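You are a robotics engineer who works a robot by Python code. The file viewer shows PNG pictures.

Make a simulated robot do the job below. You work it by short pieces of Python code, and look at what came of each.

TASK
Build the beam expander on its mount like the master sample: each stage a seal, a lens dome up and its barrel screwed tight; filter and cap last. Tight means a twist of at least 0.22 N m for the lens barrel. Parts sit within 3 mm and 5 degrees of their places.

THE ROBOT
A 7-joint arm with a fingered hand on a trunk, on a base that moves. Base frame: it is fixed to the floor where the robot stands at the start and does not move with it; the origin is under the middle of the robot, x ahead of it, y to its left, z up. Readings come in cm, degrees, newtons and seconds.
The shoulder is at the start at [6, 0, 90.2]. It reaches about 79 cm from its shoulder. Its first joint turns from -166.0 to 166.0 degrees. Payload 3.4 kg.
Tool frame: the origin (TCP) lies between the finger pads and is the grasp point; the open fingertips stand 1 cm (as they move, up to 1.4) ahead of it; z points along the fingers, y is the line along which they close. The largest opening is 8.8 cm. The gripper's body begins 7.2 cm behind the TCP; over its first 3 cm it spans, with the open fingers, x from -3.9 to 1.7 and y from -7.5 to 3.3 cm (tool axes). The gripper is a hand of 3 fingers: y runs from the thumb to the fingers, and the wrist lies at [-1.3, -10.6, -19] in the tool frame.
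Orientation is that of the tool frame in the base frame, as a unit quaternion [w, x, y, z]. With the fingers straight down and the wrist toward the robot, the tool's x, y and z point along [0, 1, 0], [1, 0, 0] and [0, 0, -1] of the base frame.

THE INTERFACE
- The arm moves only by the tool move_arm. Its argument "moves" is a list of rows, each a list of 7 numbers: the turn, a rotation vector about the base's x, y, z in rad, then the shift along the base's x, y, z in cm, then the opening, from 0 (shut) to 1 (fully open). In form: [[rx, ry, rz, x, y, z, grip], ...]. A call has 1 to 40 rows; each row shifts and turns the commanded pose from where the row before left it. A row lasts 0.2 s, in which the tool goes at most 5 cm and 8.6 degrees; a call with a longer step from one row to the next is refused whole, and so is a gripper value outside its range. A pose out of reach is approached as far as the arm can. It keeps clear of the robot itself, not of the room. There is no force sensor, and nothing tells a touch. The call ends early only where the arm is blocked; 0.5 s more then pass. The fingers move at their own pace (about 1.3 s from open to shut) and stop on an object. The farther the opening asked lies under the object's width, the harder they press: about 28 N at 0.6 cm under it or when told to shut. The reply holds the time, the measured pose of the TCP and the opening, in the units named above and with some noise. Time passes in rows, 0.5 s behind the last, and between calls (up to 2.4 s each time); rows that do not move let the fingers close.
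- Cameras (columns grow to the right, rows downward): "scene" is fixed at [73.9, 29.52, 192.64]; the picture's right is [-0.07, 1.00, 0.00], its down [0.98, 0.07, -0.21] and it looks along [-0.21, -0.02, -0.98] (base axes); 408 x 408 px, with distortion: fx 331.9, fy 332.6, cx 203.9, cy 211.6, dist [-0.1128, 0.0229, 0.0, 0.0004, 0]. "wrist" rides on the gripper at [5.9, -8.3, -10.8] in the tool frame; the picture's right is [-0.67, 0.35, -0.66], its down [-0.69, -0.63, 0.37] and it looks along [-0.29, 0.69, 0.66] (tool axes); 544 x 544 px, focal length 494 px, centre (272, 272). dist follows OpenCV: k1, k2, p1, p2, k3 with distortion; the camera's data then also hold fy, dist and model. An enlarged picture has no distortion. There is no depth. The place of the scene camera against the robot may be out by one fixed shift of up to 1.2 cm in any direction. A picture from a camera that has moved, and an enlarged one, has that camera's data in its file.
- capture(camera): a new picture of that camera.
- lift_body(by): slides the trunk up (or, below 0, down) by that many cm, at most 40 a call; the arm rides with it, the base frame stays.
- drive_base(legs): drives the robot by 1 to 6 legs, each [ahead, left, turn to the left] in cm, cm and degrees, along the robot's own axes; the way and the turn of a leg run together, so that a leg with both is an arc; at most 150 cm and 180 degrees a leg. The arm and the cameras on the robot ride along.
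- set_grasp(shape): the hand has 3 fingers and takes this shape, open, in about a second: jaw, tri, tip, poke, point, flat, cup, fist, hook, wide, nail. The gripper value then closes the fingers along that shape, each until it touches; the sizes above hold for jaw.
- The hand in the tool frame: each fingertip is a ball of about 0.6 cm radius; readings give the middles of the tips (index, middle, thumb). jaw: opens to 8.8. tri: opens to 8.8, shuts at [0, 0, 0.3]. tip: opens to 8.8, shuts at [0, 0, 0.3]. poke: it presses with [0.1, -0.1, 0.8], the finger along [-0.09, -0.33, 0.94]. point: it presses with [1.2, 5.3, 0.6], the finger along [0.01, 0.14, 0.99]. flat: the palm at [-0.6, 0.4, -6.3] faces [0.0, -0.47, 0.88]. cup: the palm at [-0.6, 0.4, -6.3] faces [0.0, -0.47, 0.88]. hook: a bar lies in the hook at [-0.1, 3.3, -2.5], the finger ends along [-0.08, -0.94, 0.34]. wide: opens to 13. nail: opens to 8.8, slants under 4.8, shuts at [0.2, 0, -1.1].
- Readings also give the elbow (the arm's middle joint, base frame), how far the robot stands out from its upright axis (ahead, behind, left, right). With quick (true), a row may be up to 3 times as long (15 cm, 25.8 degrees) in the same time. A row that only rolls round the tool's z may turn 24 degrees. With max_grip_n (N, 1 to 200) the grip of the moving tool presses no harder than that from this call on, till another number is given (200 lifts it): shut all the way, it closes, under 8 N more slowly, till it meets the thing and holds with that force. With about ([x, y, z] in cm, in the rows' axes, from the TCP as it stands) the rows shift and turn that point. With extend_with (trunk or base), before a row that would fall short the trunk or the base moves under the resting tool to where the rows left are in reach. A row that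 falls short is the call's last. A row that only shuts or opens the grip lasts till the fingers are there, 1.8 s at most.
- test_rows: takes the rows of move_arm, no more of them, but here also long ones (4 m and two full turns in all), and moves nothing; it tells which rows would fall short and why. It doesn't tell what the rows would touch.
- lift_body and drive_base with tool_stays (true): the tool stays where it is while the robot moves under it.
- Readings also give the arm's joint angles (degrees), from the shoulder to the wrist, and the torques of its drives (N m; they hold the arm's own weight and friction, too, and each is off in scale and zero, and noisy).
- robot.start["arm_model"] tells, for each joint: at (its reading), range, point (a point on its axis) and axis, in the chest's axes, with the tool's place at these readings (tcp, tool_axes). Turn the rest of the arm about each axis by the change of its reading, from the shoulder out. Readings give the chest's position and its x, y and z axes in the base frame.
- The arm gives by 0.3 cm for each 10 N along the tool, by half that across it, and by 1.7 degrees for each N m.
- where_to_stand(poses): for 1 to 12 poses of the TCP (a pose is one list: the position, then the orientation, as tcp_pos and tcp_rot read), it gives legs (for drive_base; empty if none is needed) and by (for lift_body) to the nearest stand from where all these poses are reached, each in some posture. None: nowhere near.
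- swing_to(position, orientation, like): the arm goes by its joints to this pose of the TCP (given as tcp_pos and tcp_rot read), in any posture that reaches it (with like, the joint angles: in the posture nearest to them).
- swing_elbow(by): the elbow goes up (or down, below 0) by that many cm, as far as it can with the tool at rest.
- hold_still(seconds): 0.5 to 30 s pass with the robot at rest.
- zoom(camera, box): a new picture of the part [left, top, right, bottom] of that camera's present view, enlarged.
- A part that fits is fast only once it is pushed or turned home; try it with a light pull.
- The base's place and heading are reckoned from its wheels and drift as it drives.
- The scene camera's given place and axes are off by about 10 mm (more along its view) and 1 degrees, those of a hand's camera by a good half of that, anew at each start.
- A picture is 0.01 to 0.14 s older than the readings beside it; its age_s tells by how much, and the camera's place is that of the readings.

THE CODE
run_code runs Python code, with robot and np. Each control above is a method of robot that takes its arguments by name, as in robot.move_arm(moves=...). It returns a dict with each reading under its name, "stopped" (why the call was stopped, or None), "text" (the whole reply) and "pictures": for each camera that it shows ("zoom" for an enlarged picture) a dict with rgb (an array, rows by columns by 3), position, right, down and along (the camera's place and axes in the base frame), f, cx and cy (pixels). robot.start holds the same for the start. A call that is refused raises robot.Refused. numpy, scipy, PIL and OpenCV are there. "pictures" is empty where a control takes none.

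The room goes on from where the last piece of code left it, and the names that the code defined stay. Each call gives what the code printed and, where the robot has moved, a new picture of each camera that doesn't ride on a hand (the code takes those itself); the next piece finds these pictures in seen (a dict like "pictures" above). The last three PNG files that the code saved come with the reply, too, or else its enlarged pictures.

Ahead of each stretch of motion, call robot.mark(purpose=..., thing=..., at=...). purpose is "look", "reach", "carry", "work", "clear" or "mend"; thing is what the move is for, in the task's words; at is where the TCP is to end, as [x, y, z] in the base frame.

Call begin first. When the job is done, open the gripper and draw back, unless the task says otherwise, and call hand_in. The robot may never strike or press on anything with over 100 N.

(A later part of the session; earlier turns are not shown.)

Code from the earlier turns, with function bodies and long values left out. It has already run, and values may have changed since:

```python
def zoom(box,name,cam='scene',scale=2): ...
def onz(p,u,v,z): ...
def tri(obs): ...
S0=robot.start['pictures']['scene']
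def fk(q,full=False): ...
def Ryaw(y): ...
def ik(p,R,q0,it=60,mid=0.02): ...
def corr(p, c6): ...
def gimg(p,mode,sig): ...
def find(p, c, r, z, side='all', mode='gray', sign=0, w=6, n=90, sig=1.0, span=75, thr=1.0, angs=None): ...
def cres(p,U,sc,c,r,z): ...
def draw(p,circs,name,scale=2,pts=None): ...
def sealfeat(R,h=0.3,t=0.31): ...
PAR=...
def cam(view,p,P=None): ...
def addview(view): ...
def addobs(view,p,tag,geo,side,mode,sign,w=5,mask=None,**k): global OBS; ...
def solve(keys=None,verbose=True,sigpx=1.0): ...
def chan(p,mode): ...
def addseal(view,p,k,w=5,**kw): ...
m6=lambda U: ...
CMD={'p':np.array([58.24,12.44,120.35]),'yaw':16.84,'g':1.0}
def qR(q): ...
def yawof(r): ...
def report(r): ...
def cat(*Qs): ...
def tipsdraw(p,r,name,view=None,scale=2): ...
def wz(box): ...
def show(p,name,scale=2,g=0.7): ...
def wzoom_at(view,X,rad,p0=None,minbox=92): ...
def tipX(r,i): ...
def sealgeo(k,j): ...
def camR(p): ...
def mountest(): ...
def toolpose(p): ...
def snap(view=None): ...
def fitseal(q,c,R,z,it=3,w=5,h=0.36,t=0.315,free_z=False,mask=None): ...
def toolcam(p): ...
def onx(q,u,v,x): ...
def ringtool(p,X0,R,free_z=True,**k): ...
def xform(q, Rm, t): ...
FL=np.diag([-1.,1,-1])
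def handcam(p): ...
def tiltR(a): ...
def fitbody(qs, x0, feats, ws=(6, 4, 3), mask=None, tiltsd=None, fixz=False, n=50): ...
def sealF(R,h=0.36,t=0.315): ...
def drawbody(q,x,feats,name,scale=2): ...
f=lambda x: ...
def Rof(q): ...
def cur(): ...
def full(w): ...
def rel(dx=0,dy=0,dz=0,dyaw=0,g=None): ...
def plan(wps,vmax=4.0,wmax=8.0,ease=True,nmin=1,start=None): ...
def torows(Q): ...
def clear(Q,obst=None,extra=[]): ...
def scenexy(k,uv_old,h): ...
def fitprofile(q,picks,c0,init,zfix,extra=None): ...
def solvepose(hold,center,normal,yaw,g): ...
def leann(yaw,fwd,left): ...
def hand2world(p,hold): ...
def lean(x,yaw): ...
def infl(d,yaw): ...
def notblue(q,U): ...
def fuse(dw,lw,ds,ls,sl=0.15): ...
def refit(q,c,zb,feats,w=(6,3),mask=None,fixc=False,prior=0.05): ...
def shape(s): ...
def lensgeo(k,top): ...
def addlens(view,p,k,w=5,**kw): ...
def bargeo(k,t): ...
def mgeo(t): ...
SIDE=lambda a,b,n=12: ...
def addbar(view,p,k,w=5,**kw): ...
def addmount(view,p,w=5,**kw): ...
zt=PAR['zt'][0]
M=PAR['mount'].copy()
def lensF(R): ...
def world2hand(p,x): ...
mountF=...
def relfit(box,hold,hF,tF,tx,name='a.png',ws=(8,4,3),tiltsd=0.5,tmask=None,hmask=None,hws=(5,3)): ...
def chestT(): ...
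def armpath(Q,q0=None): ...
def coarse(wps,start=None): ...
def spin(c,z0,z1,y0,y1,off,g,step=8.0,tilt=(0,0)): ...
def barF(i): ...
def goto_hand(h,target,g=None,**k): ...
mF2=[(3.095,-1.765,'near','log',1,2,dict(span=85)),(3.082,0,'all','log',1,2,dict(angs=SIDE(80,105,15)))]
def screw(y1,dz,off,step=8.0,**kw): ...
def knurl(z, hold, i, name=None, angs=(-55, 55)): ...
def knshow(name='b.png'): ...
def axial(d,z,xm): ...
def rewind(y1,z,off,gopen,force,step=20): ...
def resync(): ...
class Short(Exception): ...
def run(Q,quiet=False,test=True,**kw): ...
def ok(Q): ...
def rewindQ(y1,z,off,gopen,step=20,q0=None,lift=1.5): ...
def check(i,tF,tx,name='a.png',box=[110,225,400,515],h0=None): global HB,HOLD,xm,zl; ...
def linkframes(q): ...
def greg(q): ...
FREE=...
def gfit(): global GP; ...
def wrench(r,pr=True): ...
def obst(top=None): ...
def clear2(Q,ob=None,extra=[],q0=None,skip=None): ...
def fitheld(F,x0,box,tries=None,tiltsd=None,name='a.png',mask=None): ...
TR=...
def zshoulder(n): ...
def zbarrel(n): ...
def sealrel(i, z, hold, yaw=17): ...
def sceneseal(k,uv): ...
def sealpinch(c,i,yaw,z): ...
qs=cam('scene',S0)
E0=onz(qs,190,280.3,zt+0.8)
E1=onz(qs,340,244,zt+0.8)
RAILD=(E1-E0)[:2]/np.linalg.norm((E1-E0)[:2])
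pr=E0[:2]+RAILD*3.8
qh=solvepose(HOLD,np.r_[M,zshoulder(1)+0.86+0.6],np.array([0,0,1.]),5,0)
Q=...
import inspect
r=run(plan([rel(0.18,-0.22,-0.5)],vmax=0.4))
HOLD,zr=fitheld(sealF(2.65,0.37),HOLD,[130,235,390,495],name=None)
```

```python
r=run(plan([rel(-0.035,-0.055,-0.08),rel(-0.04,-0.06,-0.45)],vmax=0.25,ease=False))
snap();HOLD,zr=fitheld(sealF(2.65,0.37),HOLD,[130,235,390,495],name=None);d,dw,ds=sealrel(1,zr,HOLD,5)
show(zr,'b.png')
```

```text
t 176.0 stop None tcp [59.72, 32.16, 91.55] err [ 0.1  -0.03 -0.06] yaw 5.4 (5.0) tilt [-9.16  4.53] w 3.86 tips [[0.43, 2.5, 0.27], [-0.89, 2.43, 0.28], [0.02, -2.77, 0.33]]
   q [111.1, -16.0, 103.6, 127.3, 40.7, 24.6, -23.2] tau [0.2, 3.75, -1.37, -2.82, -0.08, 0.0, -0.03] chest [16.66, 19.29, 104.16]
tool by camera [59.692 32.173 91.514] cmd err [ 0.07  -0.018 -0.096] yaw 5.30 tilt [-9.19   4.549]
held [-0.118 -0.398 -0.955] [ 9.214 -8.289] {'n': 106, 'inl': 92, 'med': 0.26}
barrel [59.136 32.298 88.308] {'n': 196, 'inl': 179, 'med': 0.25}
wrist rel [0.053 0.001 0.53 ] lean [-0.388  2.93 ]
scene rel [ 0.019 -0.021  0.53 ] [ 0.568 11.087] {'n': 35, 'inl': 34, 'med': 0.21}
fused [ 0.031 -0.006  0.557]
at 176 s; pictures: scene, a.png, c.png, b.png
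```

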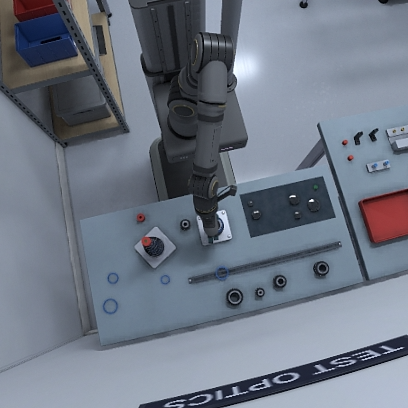

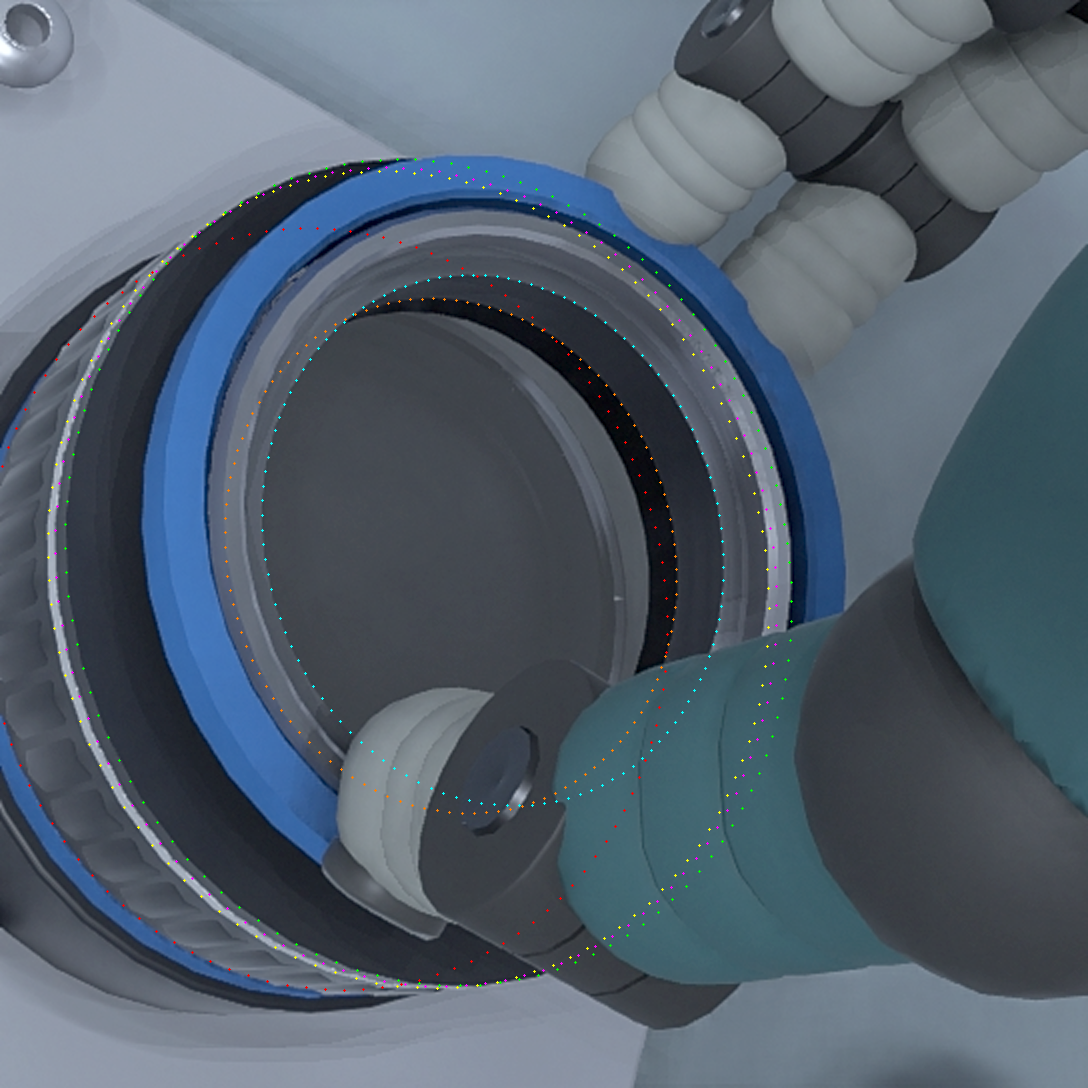

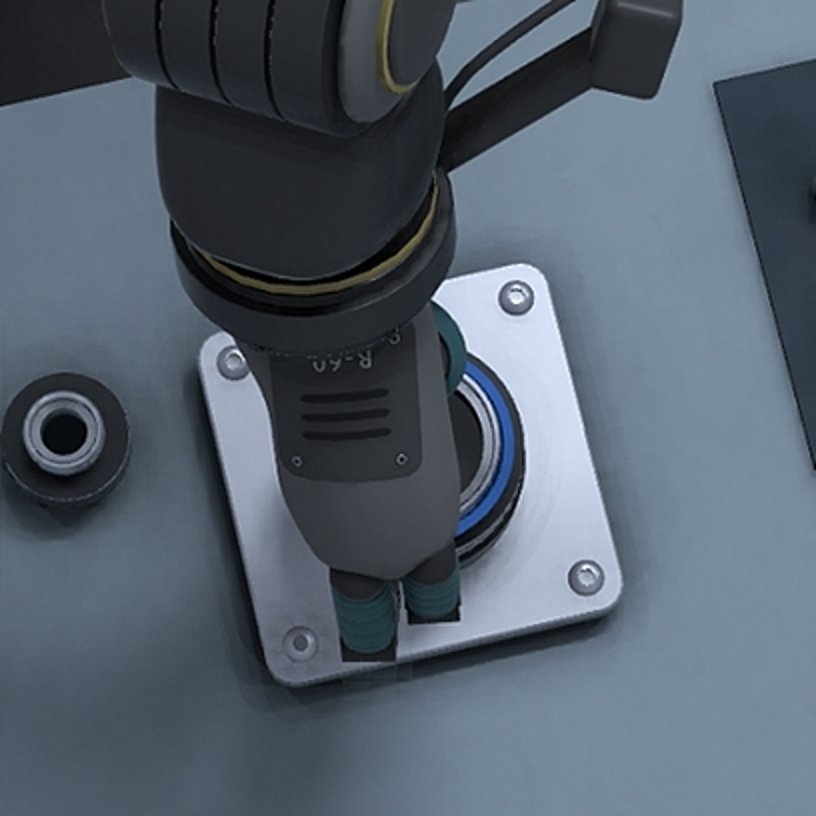

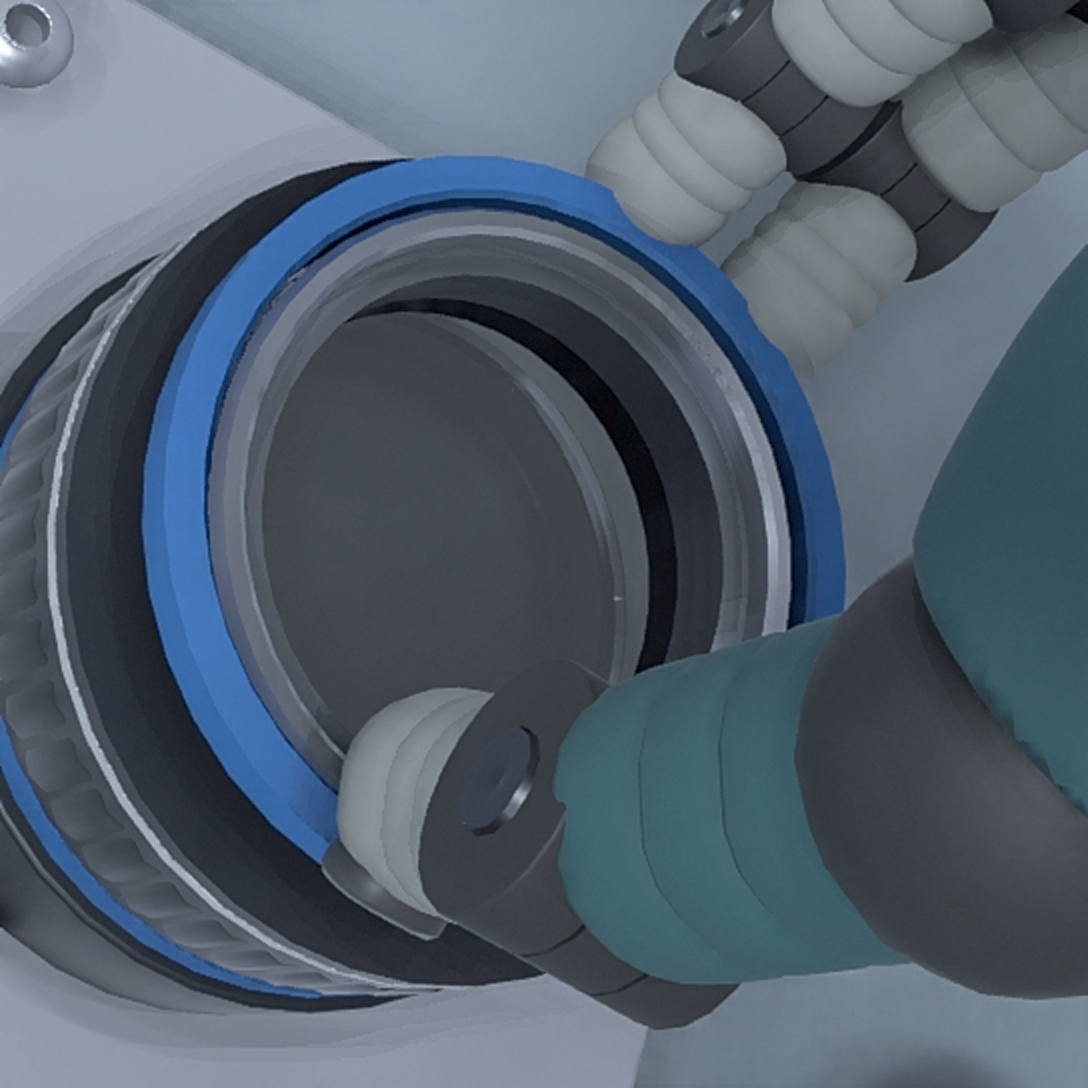

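```python
r=run(plan([rel(0,0,-0.08)],vmax=0.25,ease=False),quiet=True)
robot.mark(purpose='clear',thing='second seal',at=[59.6,32.2,94.0])
q0=cur();qo=rel(g=0.62)
q1=qo.copy();q1[2]+=2.5;q1[5:]*=0.5;q1[3]+=4
r=run(cat(np.array([q0,qo]),plan([q1],vmax=1.5,start=qo)))
snap();z=wz([90,235,390,535]);show(z,'b.png');zoom([180,188,248,256],'c.png')
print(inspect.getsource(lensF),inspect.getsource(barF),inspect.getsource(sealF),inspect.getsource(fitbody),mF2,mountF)
print(PAR)
```

```text
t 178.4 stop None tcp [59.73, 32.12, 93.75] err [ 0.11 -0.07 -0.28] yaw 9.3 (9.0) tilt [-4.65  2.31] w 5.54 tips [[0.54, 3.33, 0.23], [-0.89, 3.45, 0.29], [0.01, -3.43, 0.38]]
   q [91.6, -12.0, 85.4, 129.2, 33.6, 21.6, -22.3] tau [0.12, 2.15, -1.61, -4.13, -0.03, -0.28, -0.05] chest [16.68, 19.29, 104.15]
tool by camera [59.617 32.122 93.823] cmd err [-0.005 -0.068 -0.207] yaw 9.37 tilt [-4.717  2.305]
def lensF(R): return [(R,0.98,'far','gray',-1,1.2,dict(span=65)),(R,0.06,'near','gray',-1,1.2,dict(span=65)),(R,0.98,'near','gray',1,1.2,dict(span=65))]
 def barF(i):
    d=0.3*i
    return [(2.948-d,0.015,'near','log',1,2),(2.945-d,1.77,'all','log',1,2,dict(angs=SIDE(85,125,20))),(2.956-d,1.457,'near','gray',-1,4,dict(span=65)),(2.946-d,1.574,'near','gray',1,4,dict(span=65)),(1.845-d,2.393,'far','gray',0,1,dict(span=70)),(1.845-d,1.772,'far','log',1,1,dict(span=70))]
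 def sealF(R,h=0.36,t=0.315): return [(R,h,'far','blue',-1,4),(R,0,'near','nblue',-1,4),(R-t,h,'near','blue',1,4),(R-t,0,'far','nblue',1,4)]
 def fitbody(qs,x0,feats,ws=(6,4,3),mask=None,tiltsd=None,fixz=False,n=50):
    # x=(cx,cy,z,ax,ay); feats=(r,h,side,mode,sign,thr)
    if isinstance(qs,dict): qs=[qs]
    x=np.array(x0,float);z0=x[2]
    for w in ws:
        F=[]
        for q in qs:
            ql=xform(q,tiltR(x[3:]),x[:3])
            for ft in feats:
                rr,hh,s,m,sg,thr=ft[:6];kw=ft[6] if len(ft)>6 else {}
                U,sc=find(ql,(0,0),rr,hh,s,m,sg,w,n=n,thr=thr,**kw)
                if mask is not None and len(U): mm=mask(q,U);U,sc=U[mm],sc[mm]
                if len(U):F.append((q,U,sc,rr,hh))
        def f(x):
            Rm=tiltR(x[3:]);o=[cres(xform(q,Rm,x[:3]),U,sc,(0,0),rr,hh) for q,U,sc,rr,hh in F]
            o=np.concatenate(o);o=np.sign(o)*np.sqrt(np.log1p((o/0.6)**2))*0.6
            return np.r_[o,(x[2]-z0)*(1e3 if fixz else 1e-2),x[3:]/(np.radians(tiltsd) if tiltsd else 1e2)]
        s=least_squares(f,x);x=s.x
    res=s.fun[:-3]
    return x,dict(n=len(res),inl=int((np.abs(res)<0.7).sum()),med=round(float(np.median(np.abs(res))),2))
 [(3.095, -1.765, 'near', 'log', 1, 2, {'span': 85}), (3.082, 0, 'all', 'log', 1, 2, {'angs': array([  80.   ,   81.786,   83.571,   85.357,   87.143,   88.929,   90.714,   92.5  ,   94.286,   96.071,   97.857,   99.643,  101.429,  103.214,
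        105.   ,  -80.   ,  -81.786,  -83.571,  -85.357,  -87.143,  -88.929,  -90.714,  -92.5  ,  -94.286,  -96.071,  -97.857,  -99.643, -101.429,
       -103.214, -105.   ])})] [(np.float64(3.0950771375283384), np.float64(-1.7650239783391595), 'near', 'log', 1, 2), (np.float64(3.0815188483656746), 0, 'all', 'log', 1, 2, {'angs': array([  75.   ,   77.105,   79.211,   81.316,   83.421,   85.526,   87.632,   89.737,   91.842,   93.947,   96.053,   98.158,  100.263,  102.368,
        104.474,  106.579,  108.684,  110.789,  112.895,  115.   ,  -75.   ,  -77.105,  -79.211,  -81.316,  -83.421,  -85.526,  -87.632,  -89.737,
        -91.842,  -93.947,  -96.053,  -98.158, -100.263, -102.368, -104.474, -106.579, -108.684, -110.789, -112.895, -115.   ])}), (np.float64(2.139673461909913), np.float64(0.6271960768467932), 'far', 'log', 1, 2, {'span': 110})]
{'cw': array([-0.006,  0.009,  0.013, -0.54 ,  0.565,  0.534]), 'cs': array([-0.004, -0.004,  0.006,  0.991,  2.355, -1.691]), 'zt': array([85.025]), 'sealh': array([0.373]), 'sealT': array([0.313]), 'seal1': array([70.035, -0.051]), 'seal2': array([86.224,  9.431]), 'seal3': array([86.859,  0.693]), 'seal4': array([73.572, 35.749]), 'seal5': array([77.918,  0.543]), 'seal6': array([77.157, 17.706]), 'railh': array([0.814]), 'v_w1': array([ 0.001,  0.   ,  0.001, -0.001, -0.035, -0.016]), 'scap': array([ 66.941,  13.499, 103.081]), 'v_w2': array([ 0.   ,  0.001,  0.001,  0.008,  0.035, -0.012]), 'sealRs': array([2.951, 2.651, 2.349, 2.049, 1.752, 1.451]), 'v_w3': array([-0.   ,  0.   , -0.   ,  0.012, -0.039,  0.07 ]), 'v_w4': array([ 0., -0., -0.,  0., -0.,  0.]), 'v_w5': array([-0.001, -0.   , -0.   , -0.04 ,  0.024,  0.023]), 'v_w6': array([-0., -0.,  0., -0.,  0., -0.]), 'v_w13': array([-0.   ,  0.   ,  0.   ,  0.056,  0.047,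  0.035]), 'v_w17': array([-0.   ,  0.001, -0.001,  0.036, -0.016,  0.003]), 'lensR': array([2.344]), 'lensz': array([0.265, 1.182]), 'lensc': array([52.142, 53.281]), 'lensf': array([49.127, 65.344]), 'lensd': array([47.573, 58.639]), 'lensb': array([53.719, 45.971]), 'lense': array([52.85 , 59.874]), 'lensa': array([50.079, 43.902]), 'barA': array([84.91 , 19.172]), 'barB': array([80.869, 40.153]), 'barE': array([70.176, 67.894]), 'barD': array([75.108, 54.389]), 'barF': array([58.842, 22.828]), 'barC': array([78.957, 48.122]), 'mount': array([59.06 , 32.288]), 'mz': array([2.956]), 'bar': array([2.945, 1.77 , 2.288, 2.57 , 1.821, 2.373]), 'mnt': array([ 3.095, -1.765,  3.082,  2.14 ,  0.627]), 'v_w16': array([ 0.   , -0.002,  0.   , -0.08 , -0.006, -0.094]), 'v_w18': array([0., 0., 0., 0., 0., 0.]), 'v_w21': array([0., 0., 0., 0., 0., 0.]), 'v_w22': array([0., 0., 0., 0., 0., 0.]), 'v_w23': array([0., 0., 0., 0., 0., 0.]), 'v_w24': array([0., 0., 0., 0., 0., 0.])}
at 178 s; pictures: scene, b.png, c.png
```

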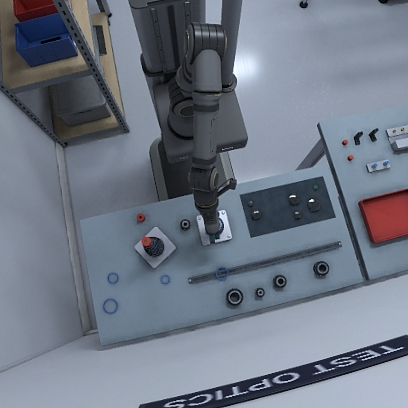

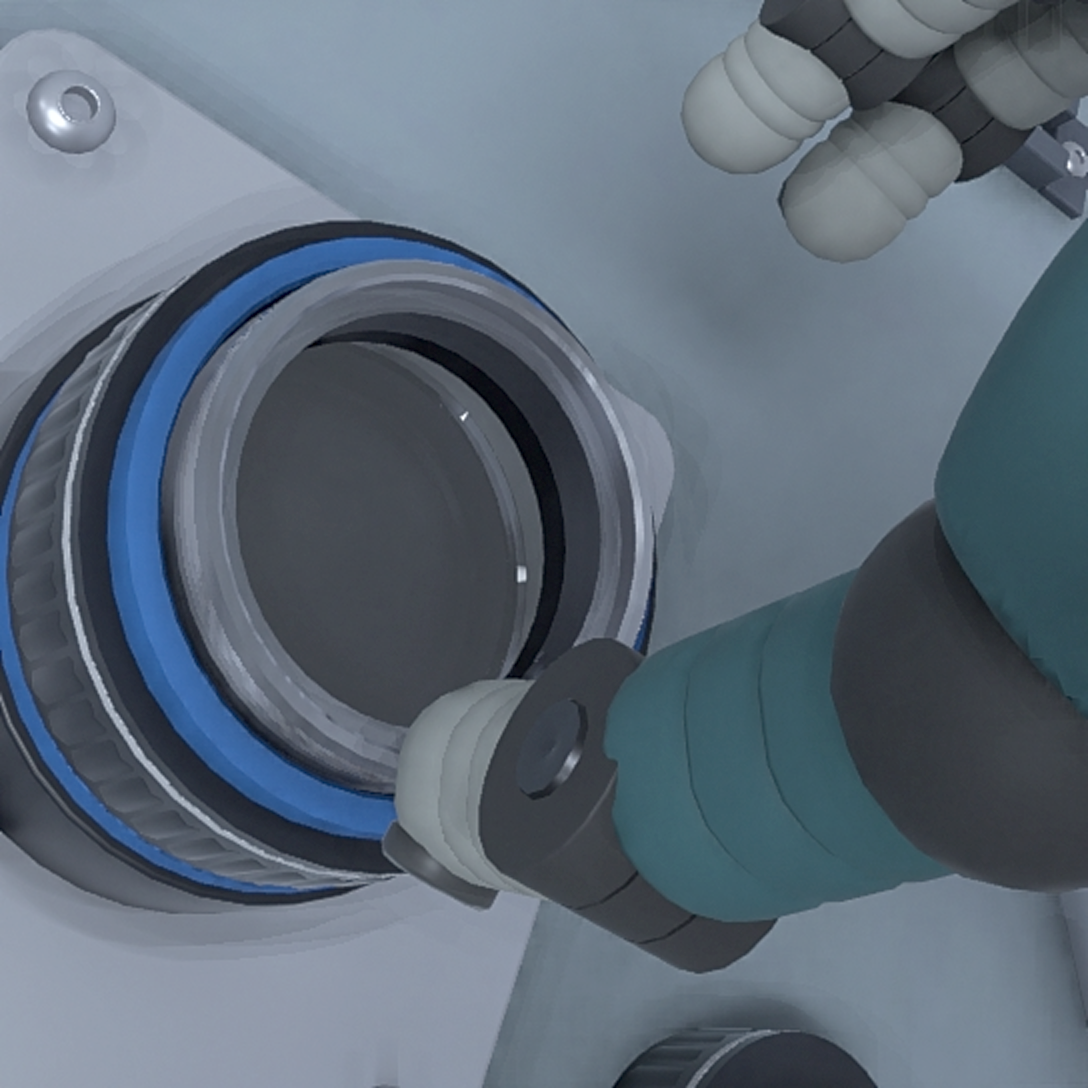

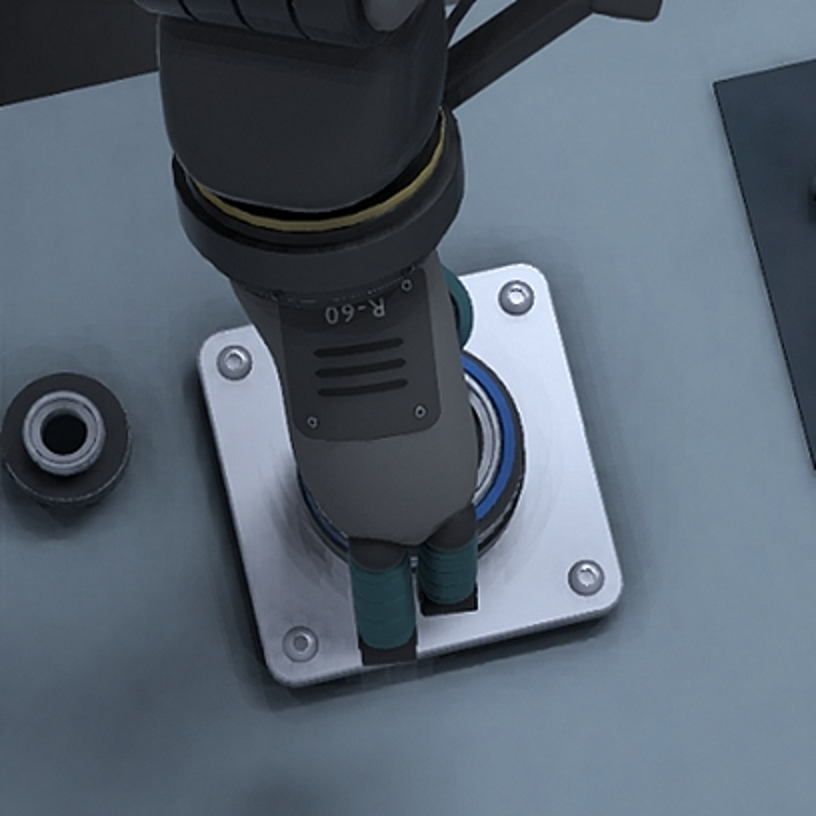

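```python
z=zoom([240,170,340,240],'c.png')
for y in [17,35,50,59]:
    c=np.r_[PAR['lensf'],zt+0.2]
    q=np.r_[c[:2]-(Ryaw(y)@FL@[0.2,0,0])[:2],c[2]+1.15+3,y,0.6,0,0]
    Q=plan([np.r_[cur()[:2]+[-2,6],95,(y+9)/2,0.6,0,0],q])
    print(y,ok(Q),clear2(Q))
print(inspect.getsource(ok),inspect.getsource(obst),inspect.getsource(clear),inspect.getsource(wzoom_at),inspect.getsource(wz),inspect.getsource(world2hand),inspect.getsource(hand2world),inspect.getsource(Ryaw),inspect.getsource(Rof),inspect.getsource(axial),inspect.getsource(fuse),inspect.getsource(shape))
```

```text
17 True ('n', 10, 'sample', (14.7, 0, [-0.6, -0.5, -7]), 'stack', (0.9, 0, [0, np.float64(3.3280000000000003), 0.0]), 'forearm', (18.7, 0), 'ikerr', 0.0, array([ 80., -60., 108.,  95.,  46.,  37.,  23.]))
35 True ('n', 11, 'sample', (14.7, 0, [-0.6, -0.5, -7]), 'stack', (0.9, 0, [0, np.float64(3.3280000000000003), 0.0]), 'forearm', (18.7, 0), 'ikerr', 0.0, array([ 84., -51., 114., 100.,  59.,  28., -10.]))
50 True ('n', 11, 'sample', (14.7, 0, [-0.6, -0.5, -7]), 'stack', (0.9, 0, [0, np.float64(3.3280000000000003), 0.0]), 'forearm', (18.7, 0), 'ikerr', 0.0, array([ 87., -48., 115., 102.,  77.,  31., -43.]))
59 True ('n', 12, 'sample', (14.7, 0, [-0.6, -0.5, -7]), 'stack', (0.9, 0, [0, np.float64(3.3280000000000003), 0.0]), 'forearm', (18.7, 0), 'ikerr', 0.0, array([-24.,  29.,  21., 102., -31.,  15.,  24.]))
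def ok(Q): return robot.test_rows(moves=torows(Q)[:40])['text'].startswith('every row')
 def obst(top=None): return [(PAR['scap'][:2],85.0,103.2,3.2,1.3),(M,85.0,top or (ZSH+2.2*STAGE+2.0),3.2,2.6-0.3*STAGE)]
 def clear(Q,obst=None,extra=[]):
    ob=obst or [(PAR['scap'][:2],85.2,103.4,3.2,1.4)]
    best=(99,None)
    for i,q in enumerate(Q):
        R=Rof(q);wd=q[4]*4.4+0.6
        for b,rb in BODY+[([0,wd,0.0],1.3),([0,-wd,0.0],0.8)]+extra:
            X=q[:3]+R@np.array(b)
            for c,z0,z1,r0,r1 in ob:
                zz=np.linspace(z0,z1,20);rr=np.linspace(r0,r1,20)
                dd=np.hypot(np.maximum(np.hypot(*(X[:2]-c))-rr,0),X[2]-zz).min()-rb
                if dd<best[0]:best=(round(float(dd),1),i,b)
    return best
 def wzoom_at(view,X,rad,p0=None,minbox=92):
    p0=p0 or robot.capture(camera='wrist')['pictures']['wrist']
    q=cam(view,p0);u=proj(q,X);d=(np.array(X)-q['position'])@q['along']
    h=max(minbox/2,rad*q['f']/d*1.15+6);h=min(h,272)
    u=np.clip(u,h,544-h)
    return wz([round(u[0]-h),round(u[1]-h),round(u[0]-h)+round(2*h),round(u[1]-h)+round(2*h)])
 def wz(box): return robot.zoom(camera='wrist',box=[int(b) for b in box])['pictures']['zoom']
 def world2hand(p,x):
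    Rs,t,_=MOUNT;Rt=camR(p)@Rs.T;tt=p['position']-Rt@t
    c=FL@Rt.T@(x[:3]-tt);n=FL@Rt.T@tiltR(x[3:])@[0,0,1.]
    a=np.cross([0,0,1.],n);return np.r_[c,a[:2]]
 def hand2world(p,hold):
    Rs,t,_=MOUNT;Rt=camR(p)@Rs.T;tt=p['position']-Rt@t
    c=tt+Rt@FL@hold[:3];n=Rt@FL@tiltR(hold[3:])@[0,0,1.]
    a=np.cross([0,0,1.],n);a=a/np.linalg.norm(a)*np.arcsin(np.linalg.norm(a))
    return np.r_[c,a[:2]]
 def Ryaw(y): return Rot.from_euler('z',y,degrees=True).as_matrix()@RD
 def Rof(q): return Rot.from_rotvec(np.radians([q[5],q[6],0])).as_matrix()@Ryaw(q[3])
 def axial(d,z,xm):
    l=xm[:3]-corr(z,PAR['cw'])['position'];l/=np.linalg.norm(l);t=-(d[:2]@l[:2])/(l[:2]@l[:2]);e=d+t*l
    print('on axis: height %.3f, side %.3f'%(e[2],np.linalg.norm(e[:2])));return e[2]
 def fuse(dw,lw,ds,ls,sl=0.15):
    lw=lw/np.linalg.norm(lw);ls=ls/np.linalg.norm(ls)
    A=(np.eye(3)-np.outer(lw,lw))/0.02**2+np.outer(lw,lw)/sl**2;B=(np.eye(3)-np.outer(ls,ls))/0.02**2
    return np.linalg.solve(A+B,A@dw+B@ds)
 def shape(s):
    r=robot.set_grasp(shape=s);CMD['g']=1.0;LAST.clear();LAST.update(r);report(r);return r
at 178 s; pictures: scene, c.png
```

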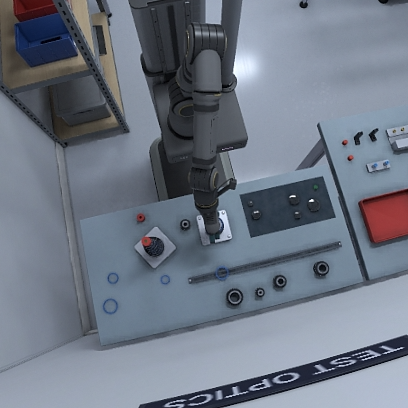

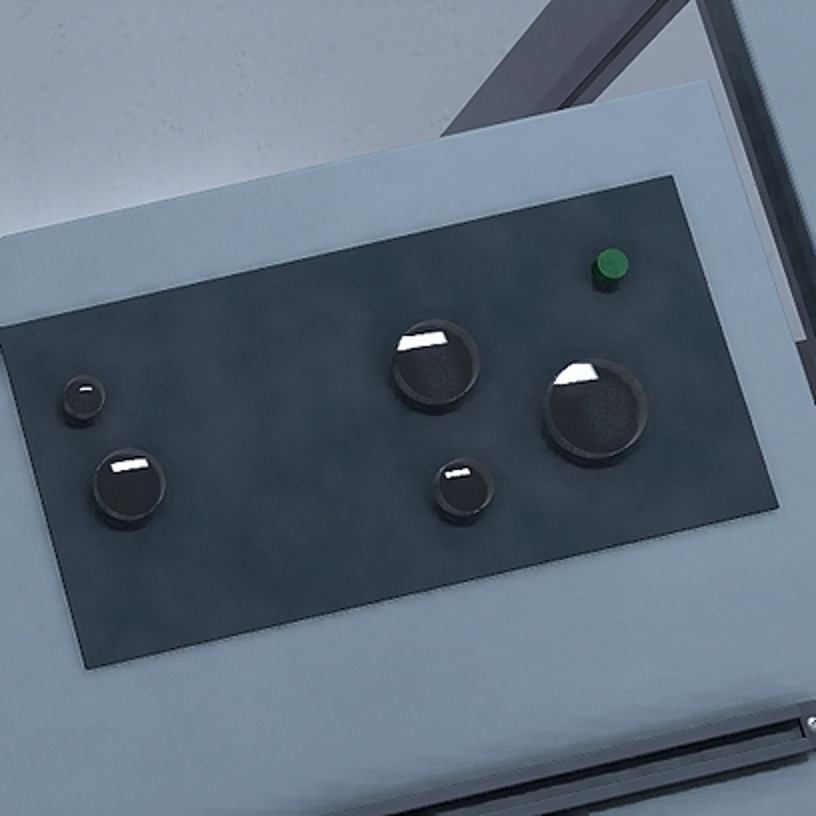

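```python
def hoverq(c,yaw,h,g,up=0):
    q=np.r_[0,0,0,yaw,g,0,0];q[:3]=np.array(c[:3])-Rof(q)@FL@np.array(h[:3],float)+[0,0,up];return q
def fitfree(c,F,rad,name='a.png',ws=(16,10,6,3),mask=None,zc=0.5,tiltsd=0.1,fixz=False):
    p=snap();z=wzoom_at('wrist',np.array(c[:3])+[0,0,zc],rad,p);qw=corr(z,PAR['cw'])
    x,info=fitbody(qw,np.r_[c[:3],0,0],F,ws=ws,tiltsd=tiltsd,mask=mask,fixz=fixz)
    h=world2hand(z,x);print('world',x[:3],info,'hand',h[:3])
    if name: draw(qw,[(x[:2],f[0],x[2]+f[1]) for f in F],name)
    return x,h,z
c=np.r_[PAR['lensf'],zt+0.2]
q=hoverq(c,25,(0.2,0,-1.15),0.6,2.2)
robot.mark(purpose='reach',thing='second lens',at=list(q[:3]-[0,0,2.2]))
Q=plan([np.r_[cur()[:2]+[-1.8,6],95,14,0.6,0,0],np.r_[q[:2]+[1,-3],q[2]+1.8,24,0.6,0,0],q])
r=run(Q)
x,h,z=fitfree(c,lensF(2.044),3.0)
```

```text
t 181.5 stop None tcp [49.1, 65.35, 88.49] err [ 0.06 -0.18 -0.09] yaw 25.0 (25.0) tilt [0.06 0.1 ] w 5.33 tips [[0.49, 3.2, 0.31], [-0.93, 3.35, 0.31], [0.04, -3.37, 0.31]]
   q [82.7, -54.4, 113.0, 98.7, 48.3, 29.5, 10.1] tau [0.56, 10.07, -5.4, -2.75, -0.09, -0.29, -0.04] chest [16.47, 19.48, 104.17]
tool by camera [49.036 65.341 88.472] cmd err [-0.006 -0.185 -0.103] yaw 25.16 tilt [ 0.029 -0.057]
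Traceback (most recent call last):
  File "code99", line 14, in <module>
    x,h,z=fitfree(c,lensF(2.044),3.0)
          ~~~~~~~^^^^^^^^^^^^^^^^^^^^
  File "code99", line 4, in fitfree
    p=snap();z=wzoom_at('wrist',np.array(c[:3])+[0,0,zc],rad,p);qw=corr(z,PAR['cw'])
               ~~~~~~~~^^^^^^^^^^^^^^^^^^^^^^^^^^^^^^^^^^^^^^^^
  File "code15", line 11, in wzoom_at
    q=cam(view,p0);u=proj(q,X);d=(np.array(X)-q['position'])@q['along']
  File "code12", line 9, in cam
    return corr(p,P['cw']+P['v_'+view])
                          ~^^^^^^^^^^^
KeyError: 'v_wrist'
at 182 s; pictures: scene
```

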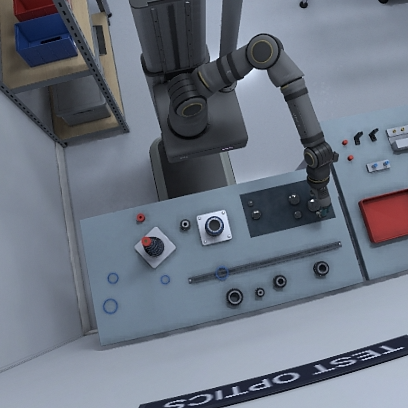

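```python
PAR['v_wrist']=np.zeros(6)
x,h,z=fitfree(c,lensF(2.044),3.0)
show(z,'b.png')
zoom([180,188,248,256],'c.png')
```

```text
tool by camera [49.036 65.341 88.472] cmd err [-0.006 -0.185 -0.103] yaw 25.16 tilt [ 0.029 -0.057]
world [49.106 65.311 85.161] {'n': 136, 'inl': 136, 'med': 0.01} hand [ 0.014  0.001 -3.288]
at 182 s; pictures: a.png, b.png, c.png
```

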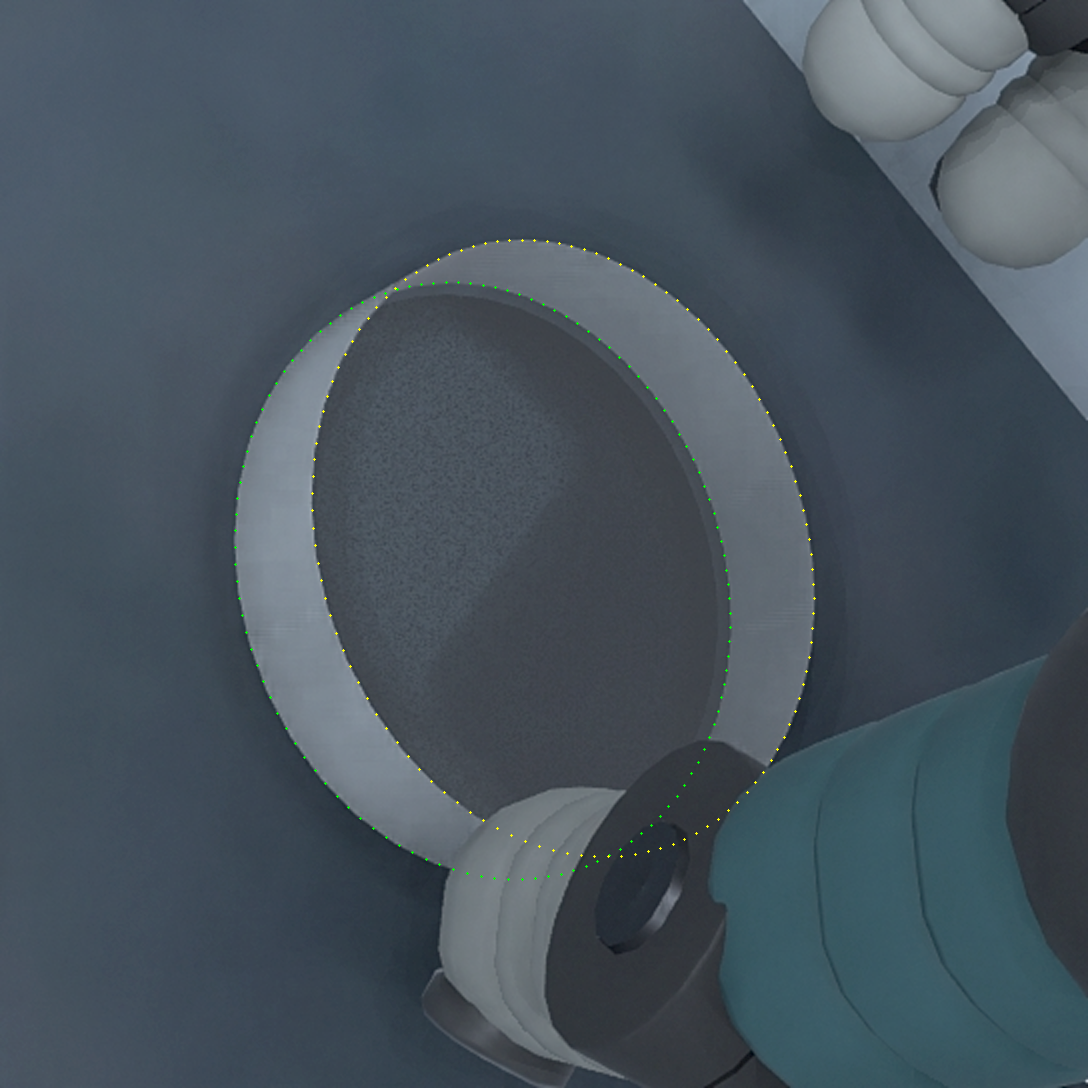

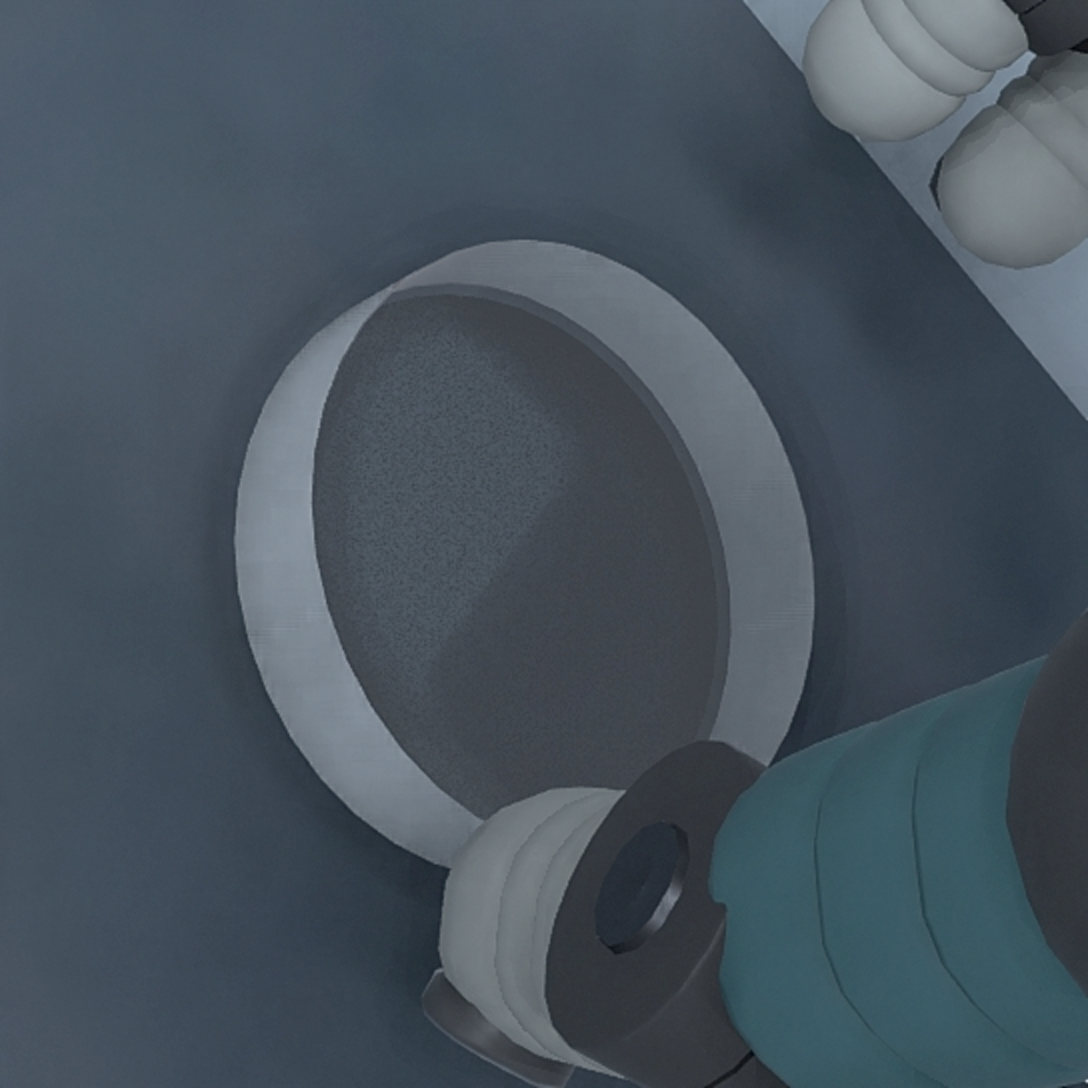

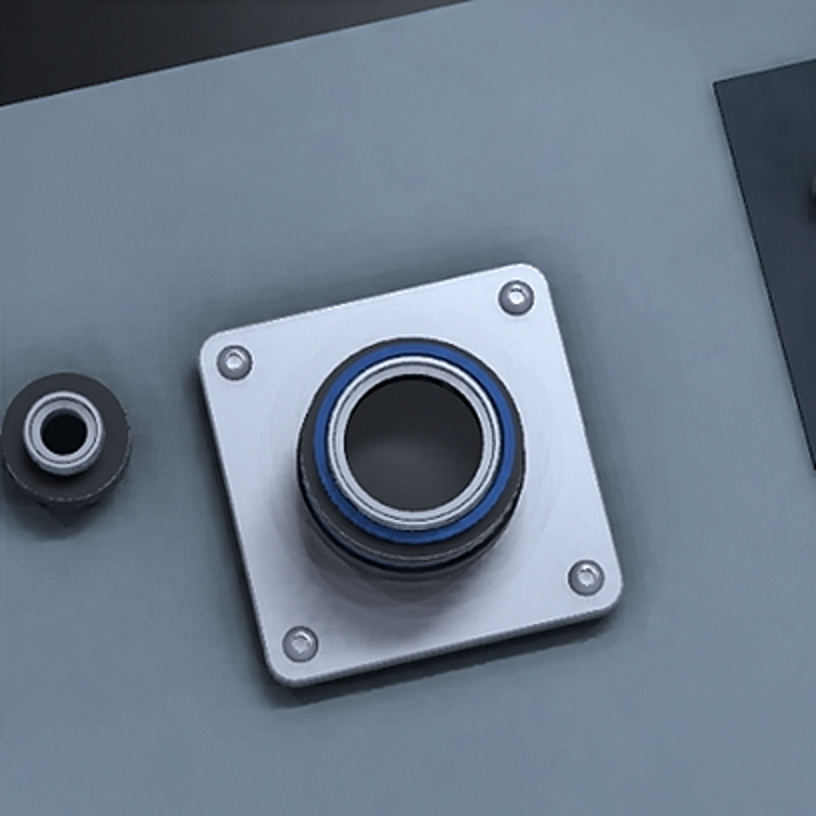

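```python
qg=goto_hand(h,(0.2,0,-1.15));print(qg)
Q=plan([np.r_[qg[:2],qg[2]+0.8,qg[3:]],qg],vmax=1.2);qc=qg.copy();qc[4]=0
r=run(cat(Q,np.array([qg,qg,qc,qc])),max_grip_n=8)
robot.mark(purpose='carry',thing='second lens',at=[M[0],M[1],zshoulder(1)+1.8])
r=run(plan([rel(0,0,1.5)],vmax=1.0))
snap();HOLD,zr=fitheld(lensF(2.044),[0.2,0,-1.15,0,0],[150,235,390,475])
```

```text
[48.965 65.694 86.438 25.     0.6    0.     0.   ]
t 183.8 stop None tcp [49.1, 65.59, 86.32] err [ 0.14 -0.1  -0.12] yaw 25.0 (25.0) tilt [0.12 0.19] w 3.52 tips [[0.54, 2.24, 0.34], [-0.92, 2.25, 0.32], [0.01, -2.5, 0.14]]
   q [84.1, -56.2, 115.8, 98.6, 50.0, 27.1, 9.8] tau [0.37, 10.04, -5.21, -2.64, -0.07, -0.4, 0.01] chest [16.47, 19.48, 104.17]
t 184.6 stop None tcp [49.15, 65.69, 87.88] err [ 0.19 -0.   -0.06] yaw 25.0 (25.0) tilt [0.12 0.19] w 3.44 tips [[0.54, 2.24, 0.34], [-0.92, 2.25, 0.32], [0.01, -2.5, 0.14]]
   q [83.3, -55.3, 113.9, 98.2, 48.8, 29.0, 10.2] tau [-0.04, 10.29, -5.48, -2.89, -0.12, -0.28, 0.03] chest [16.47, 19.48, 104.17]
tool by camera [49.067 65.627 87.856] cmd err [ 0.102 -0.068 -0.082] yaw 24.98 tilt [ 0.056 -0.021]
held [ 0.209 -0.083 -1.205] [-0.592 -0.628] {'n': 94, 'inl': 91, 'med': 0.03}
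at 185 s; pictures: scene, a.png
```

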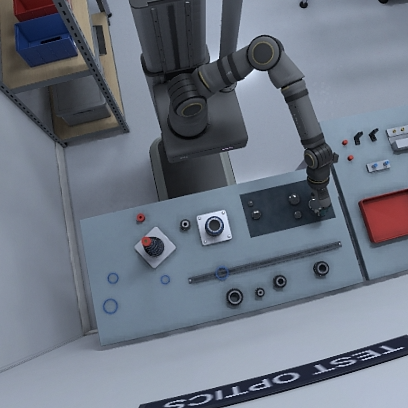

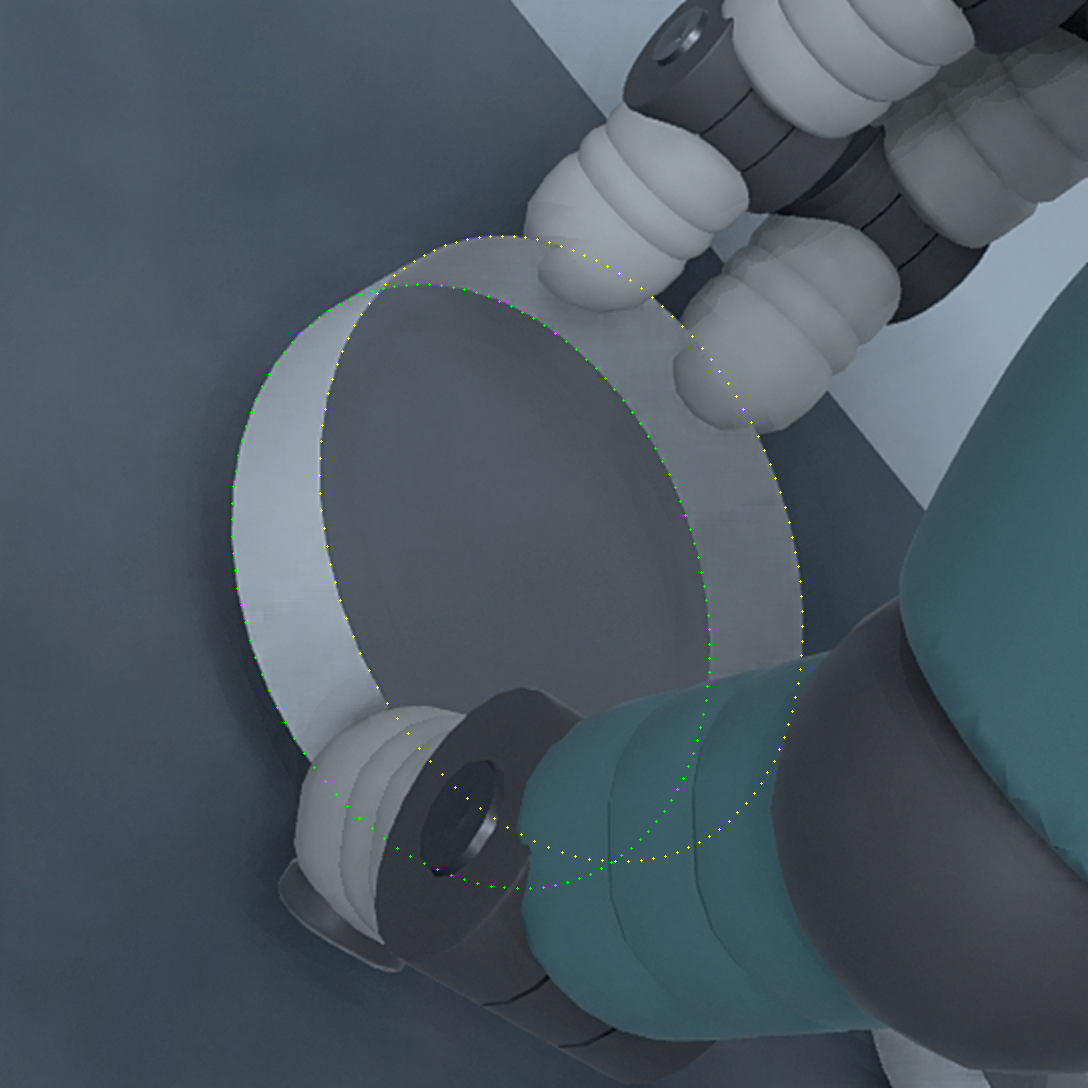

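```python
def lensto(i,hold,yaw=17,hov=1.46):
    q=np.r_[0,0,0,yaw,0,0,0];q[:3]=np.r_[M,zshoulder(i)+hov]-Rof(q)@FL@hold[:3];return q
q=lensto(1,HOLD);q0=cur()
Q=plan([np.r_[q0[:2]+(q[:2]-q0[:2])*0.15,q0[2]+3,24,0,0,0],np.r_[q0[:2]+(q[:2]-q0[:2])*0.8,q[2]+1.5,18,0,0,0],np.r_[q[:2],q[2]+0.6,q[3:]],q],vmax=3.5)
r=run(Q)
snap();d,HOLD,xm,zr=relfit([130,235,390,495],HOLD,lensF(2.044),barF(0)[:4],np.r_[M,zbarrel(0)],ws=(12,6,3),tmask=notblue)
print('rel to shoulder',d-[0,0,1.773]);show(zr,'b.png');zoom([180,188,248,256],'c.png')
```

```text
t 187.5 stop None tcp [59.02, 31.92, 92.09] err [ 0.02 -0.08  0.09] yaw 17.1 (17.0) tilt [ 0.09 -0.07] w 3.41 tips [[0.54, 2.24, 0.34], [-0.92, 2.25, 0.32], [0.05, -2.51, 0.21]]
   q [73.0, -2.9, 69.1, 135.1, 27.3, 10.0, -28.6] tau [1.4, -0.47, -0.79, -2.85, -0.18, -0.21, -0.03] chest [16.56, 19.17, 104.09]
tool by camera [58.998 31.891 92.267] cmd err [-0.002 -0.109  0.267] yaw 17.02 tilt [ 0.145 -0.168]
target [59.061 32.312 88.453] {'n': 111, 'inl': 106, 'med': 0.24} | held [ 0.19  -0.    -1.197] [ 0.001 -0.934] {'n': 76, 'inl': 68, 'med': 0.27}
rel [ 0.053 -0.629  2.597] lean [-0.066  1.144] los [ 0.58  -0.15  -0.801]
rel to shoulder [ 0.053 -0.629  0.824]
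at 188 s; pictures: scene, a.png, b.png, c.png
```

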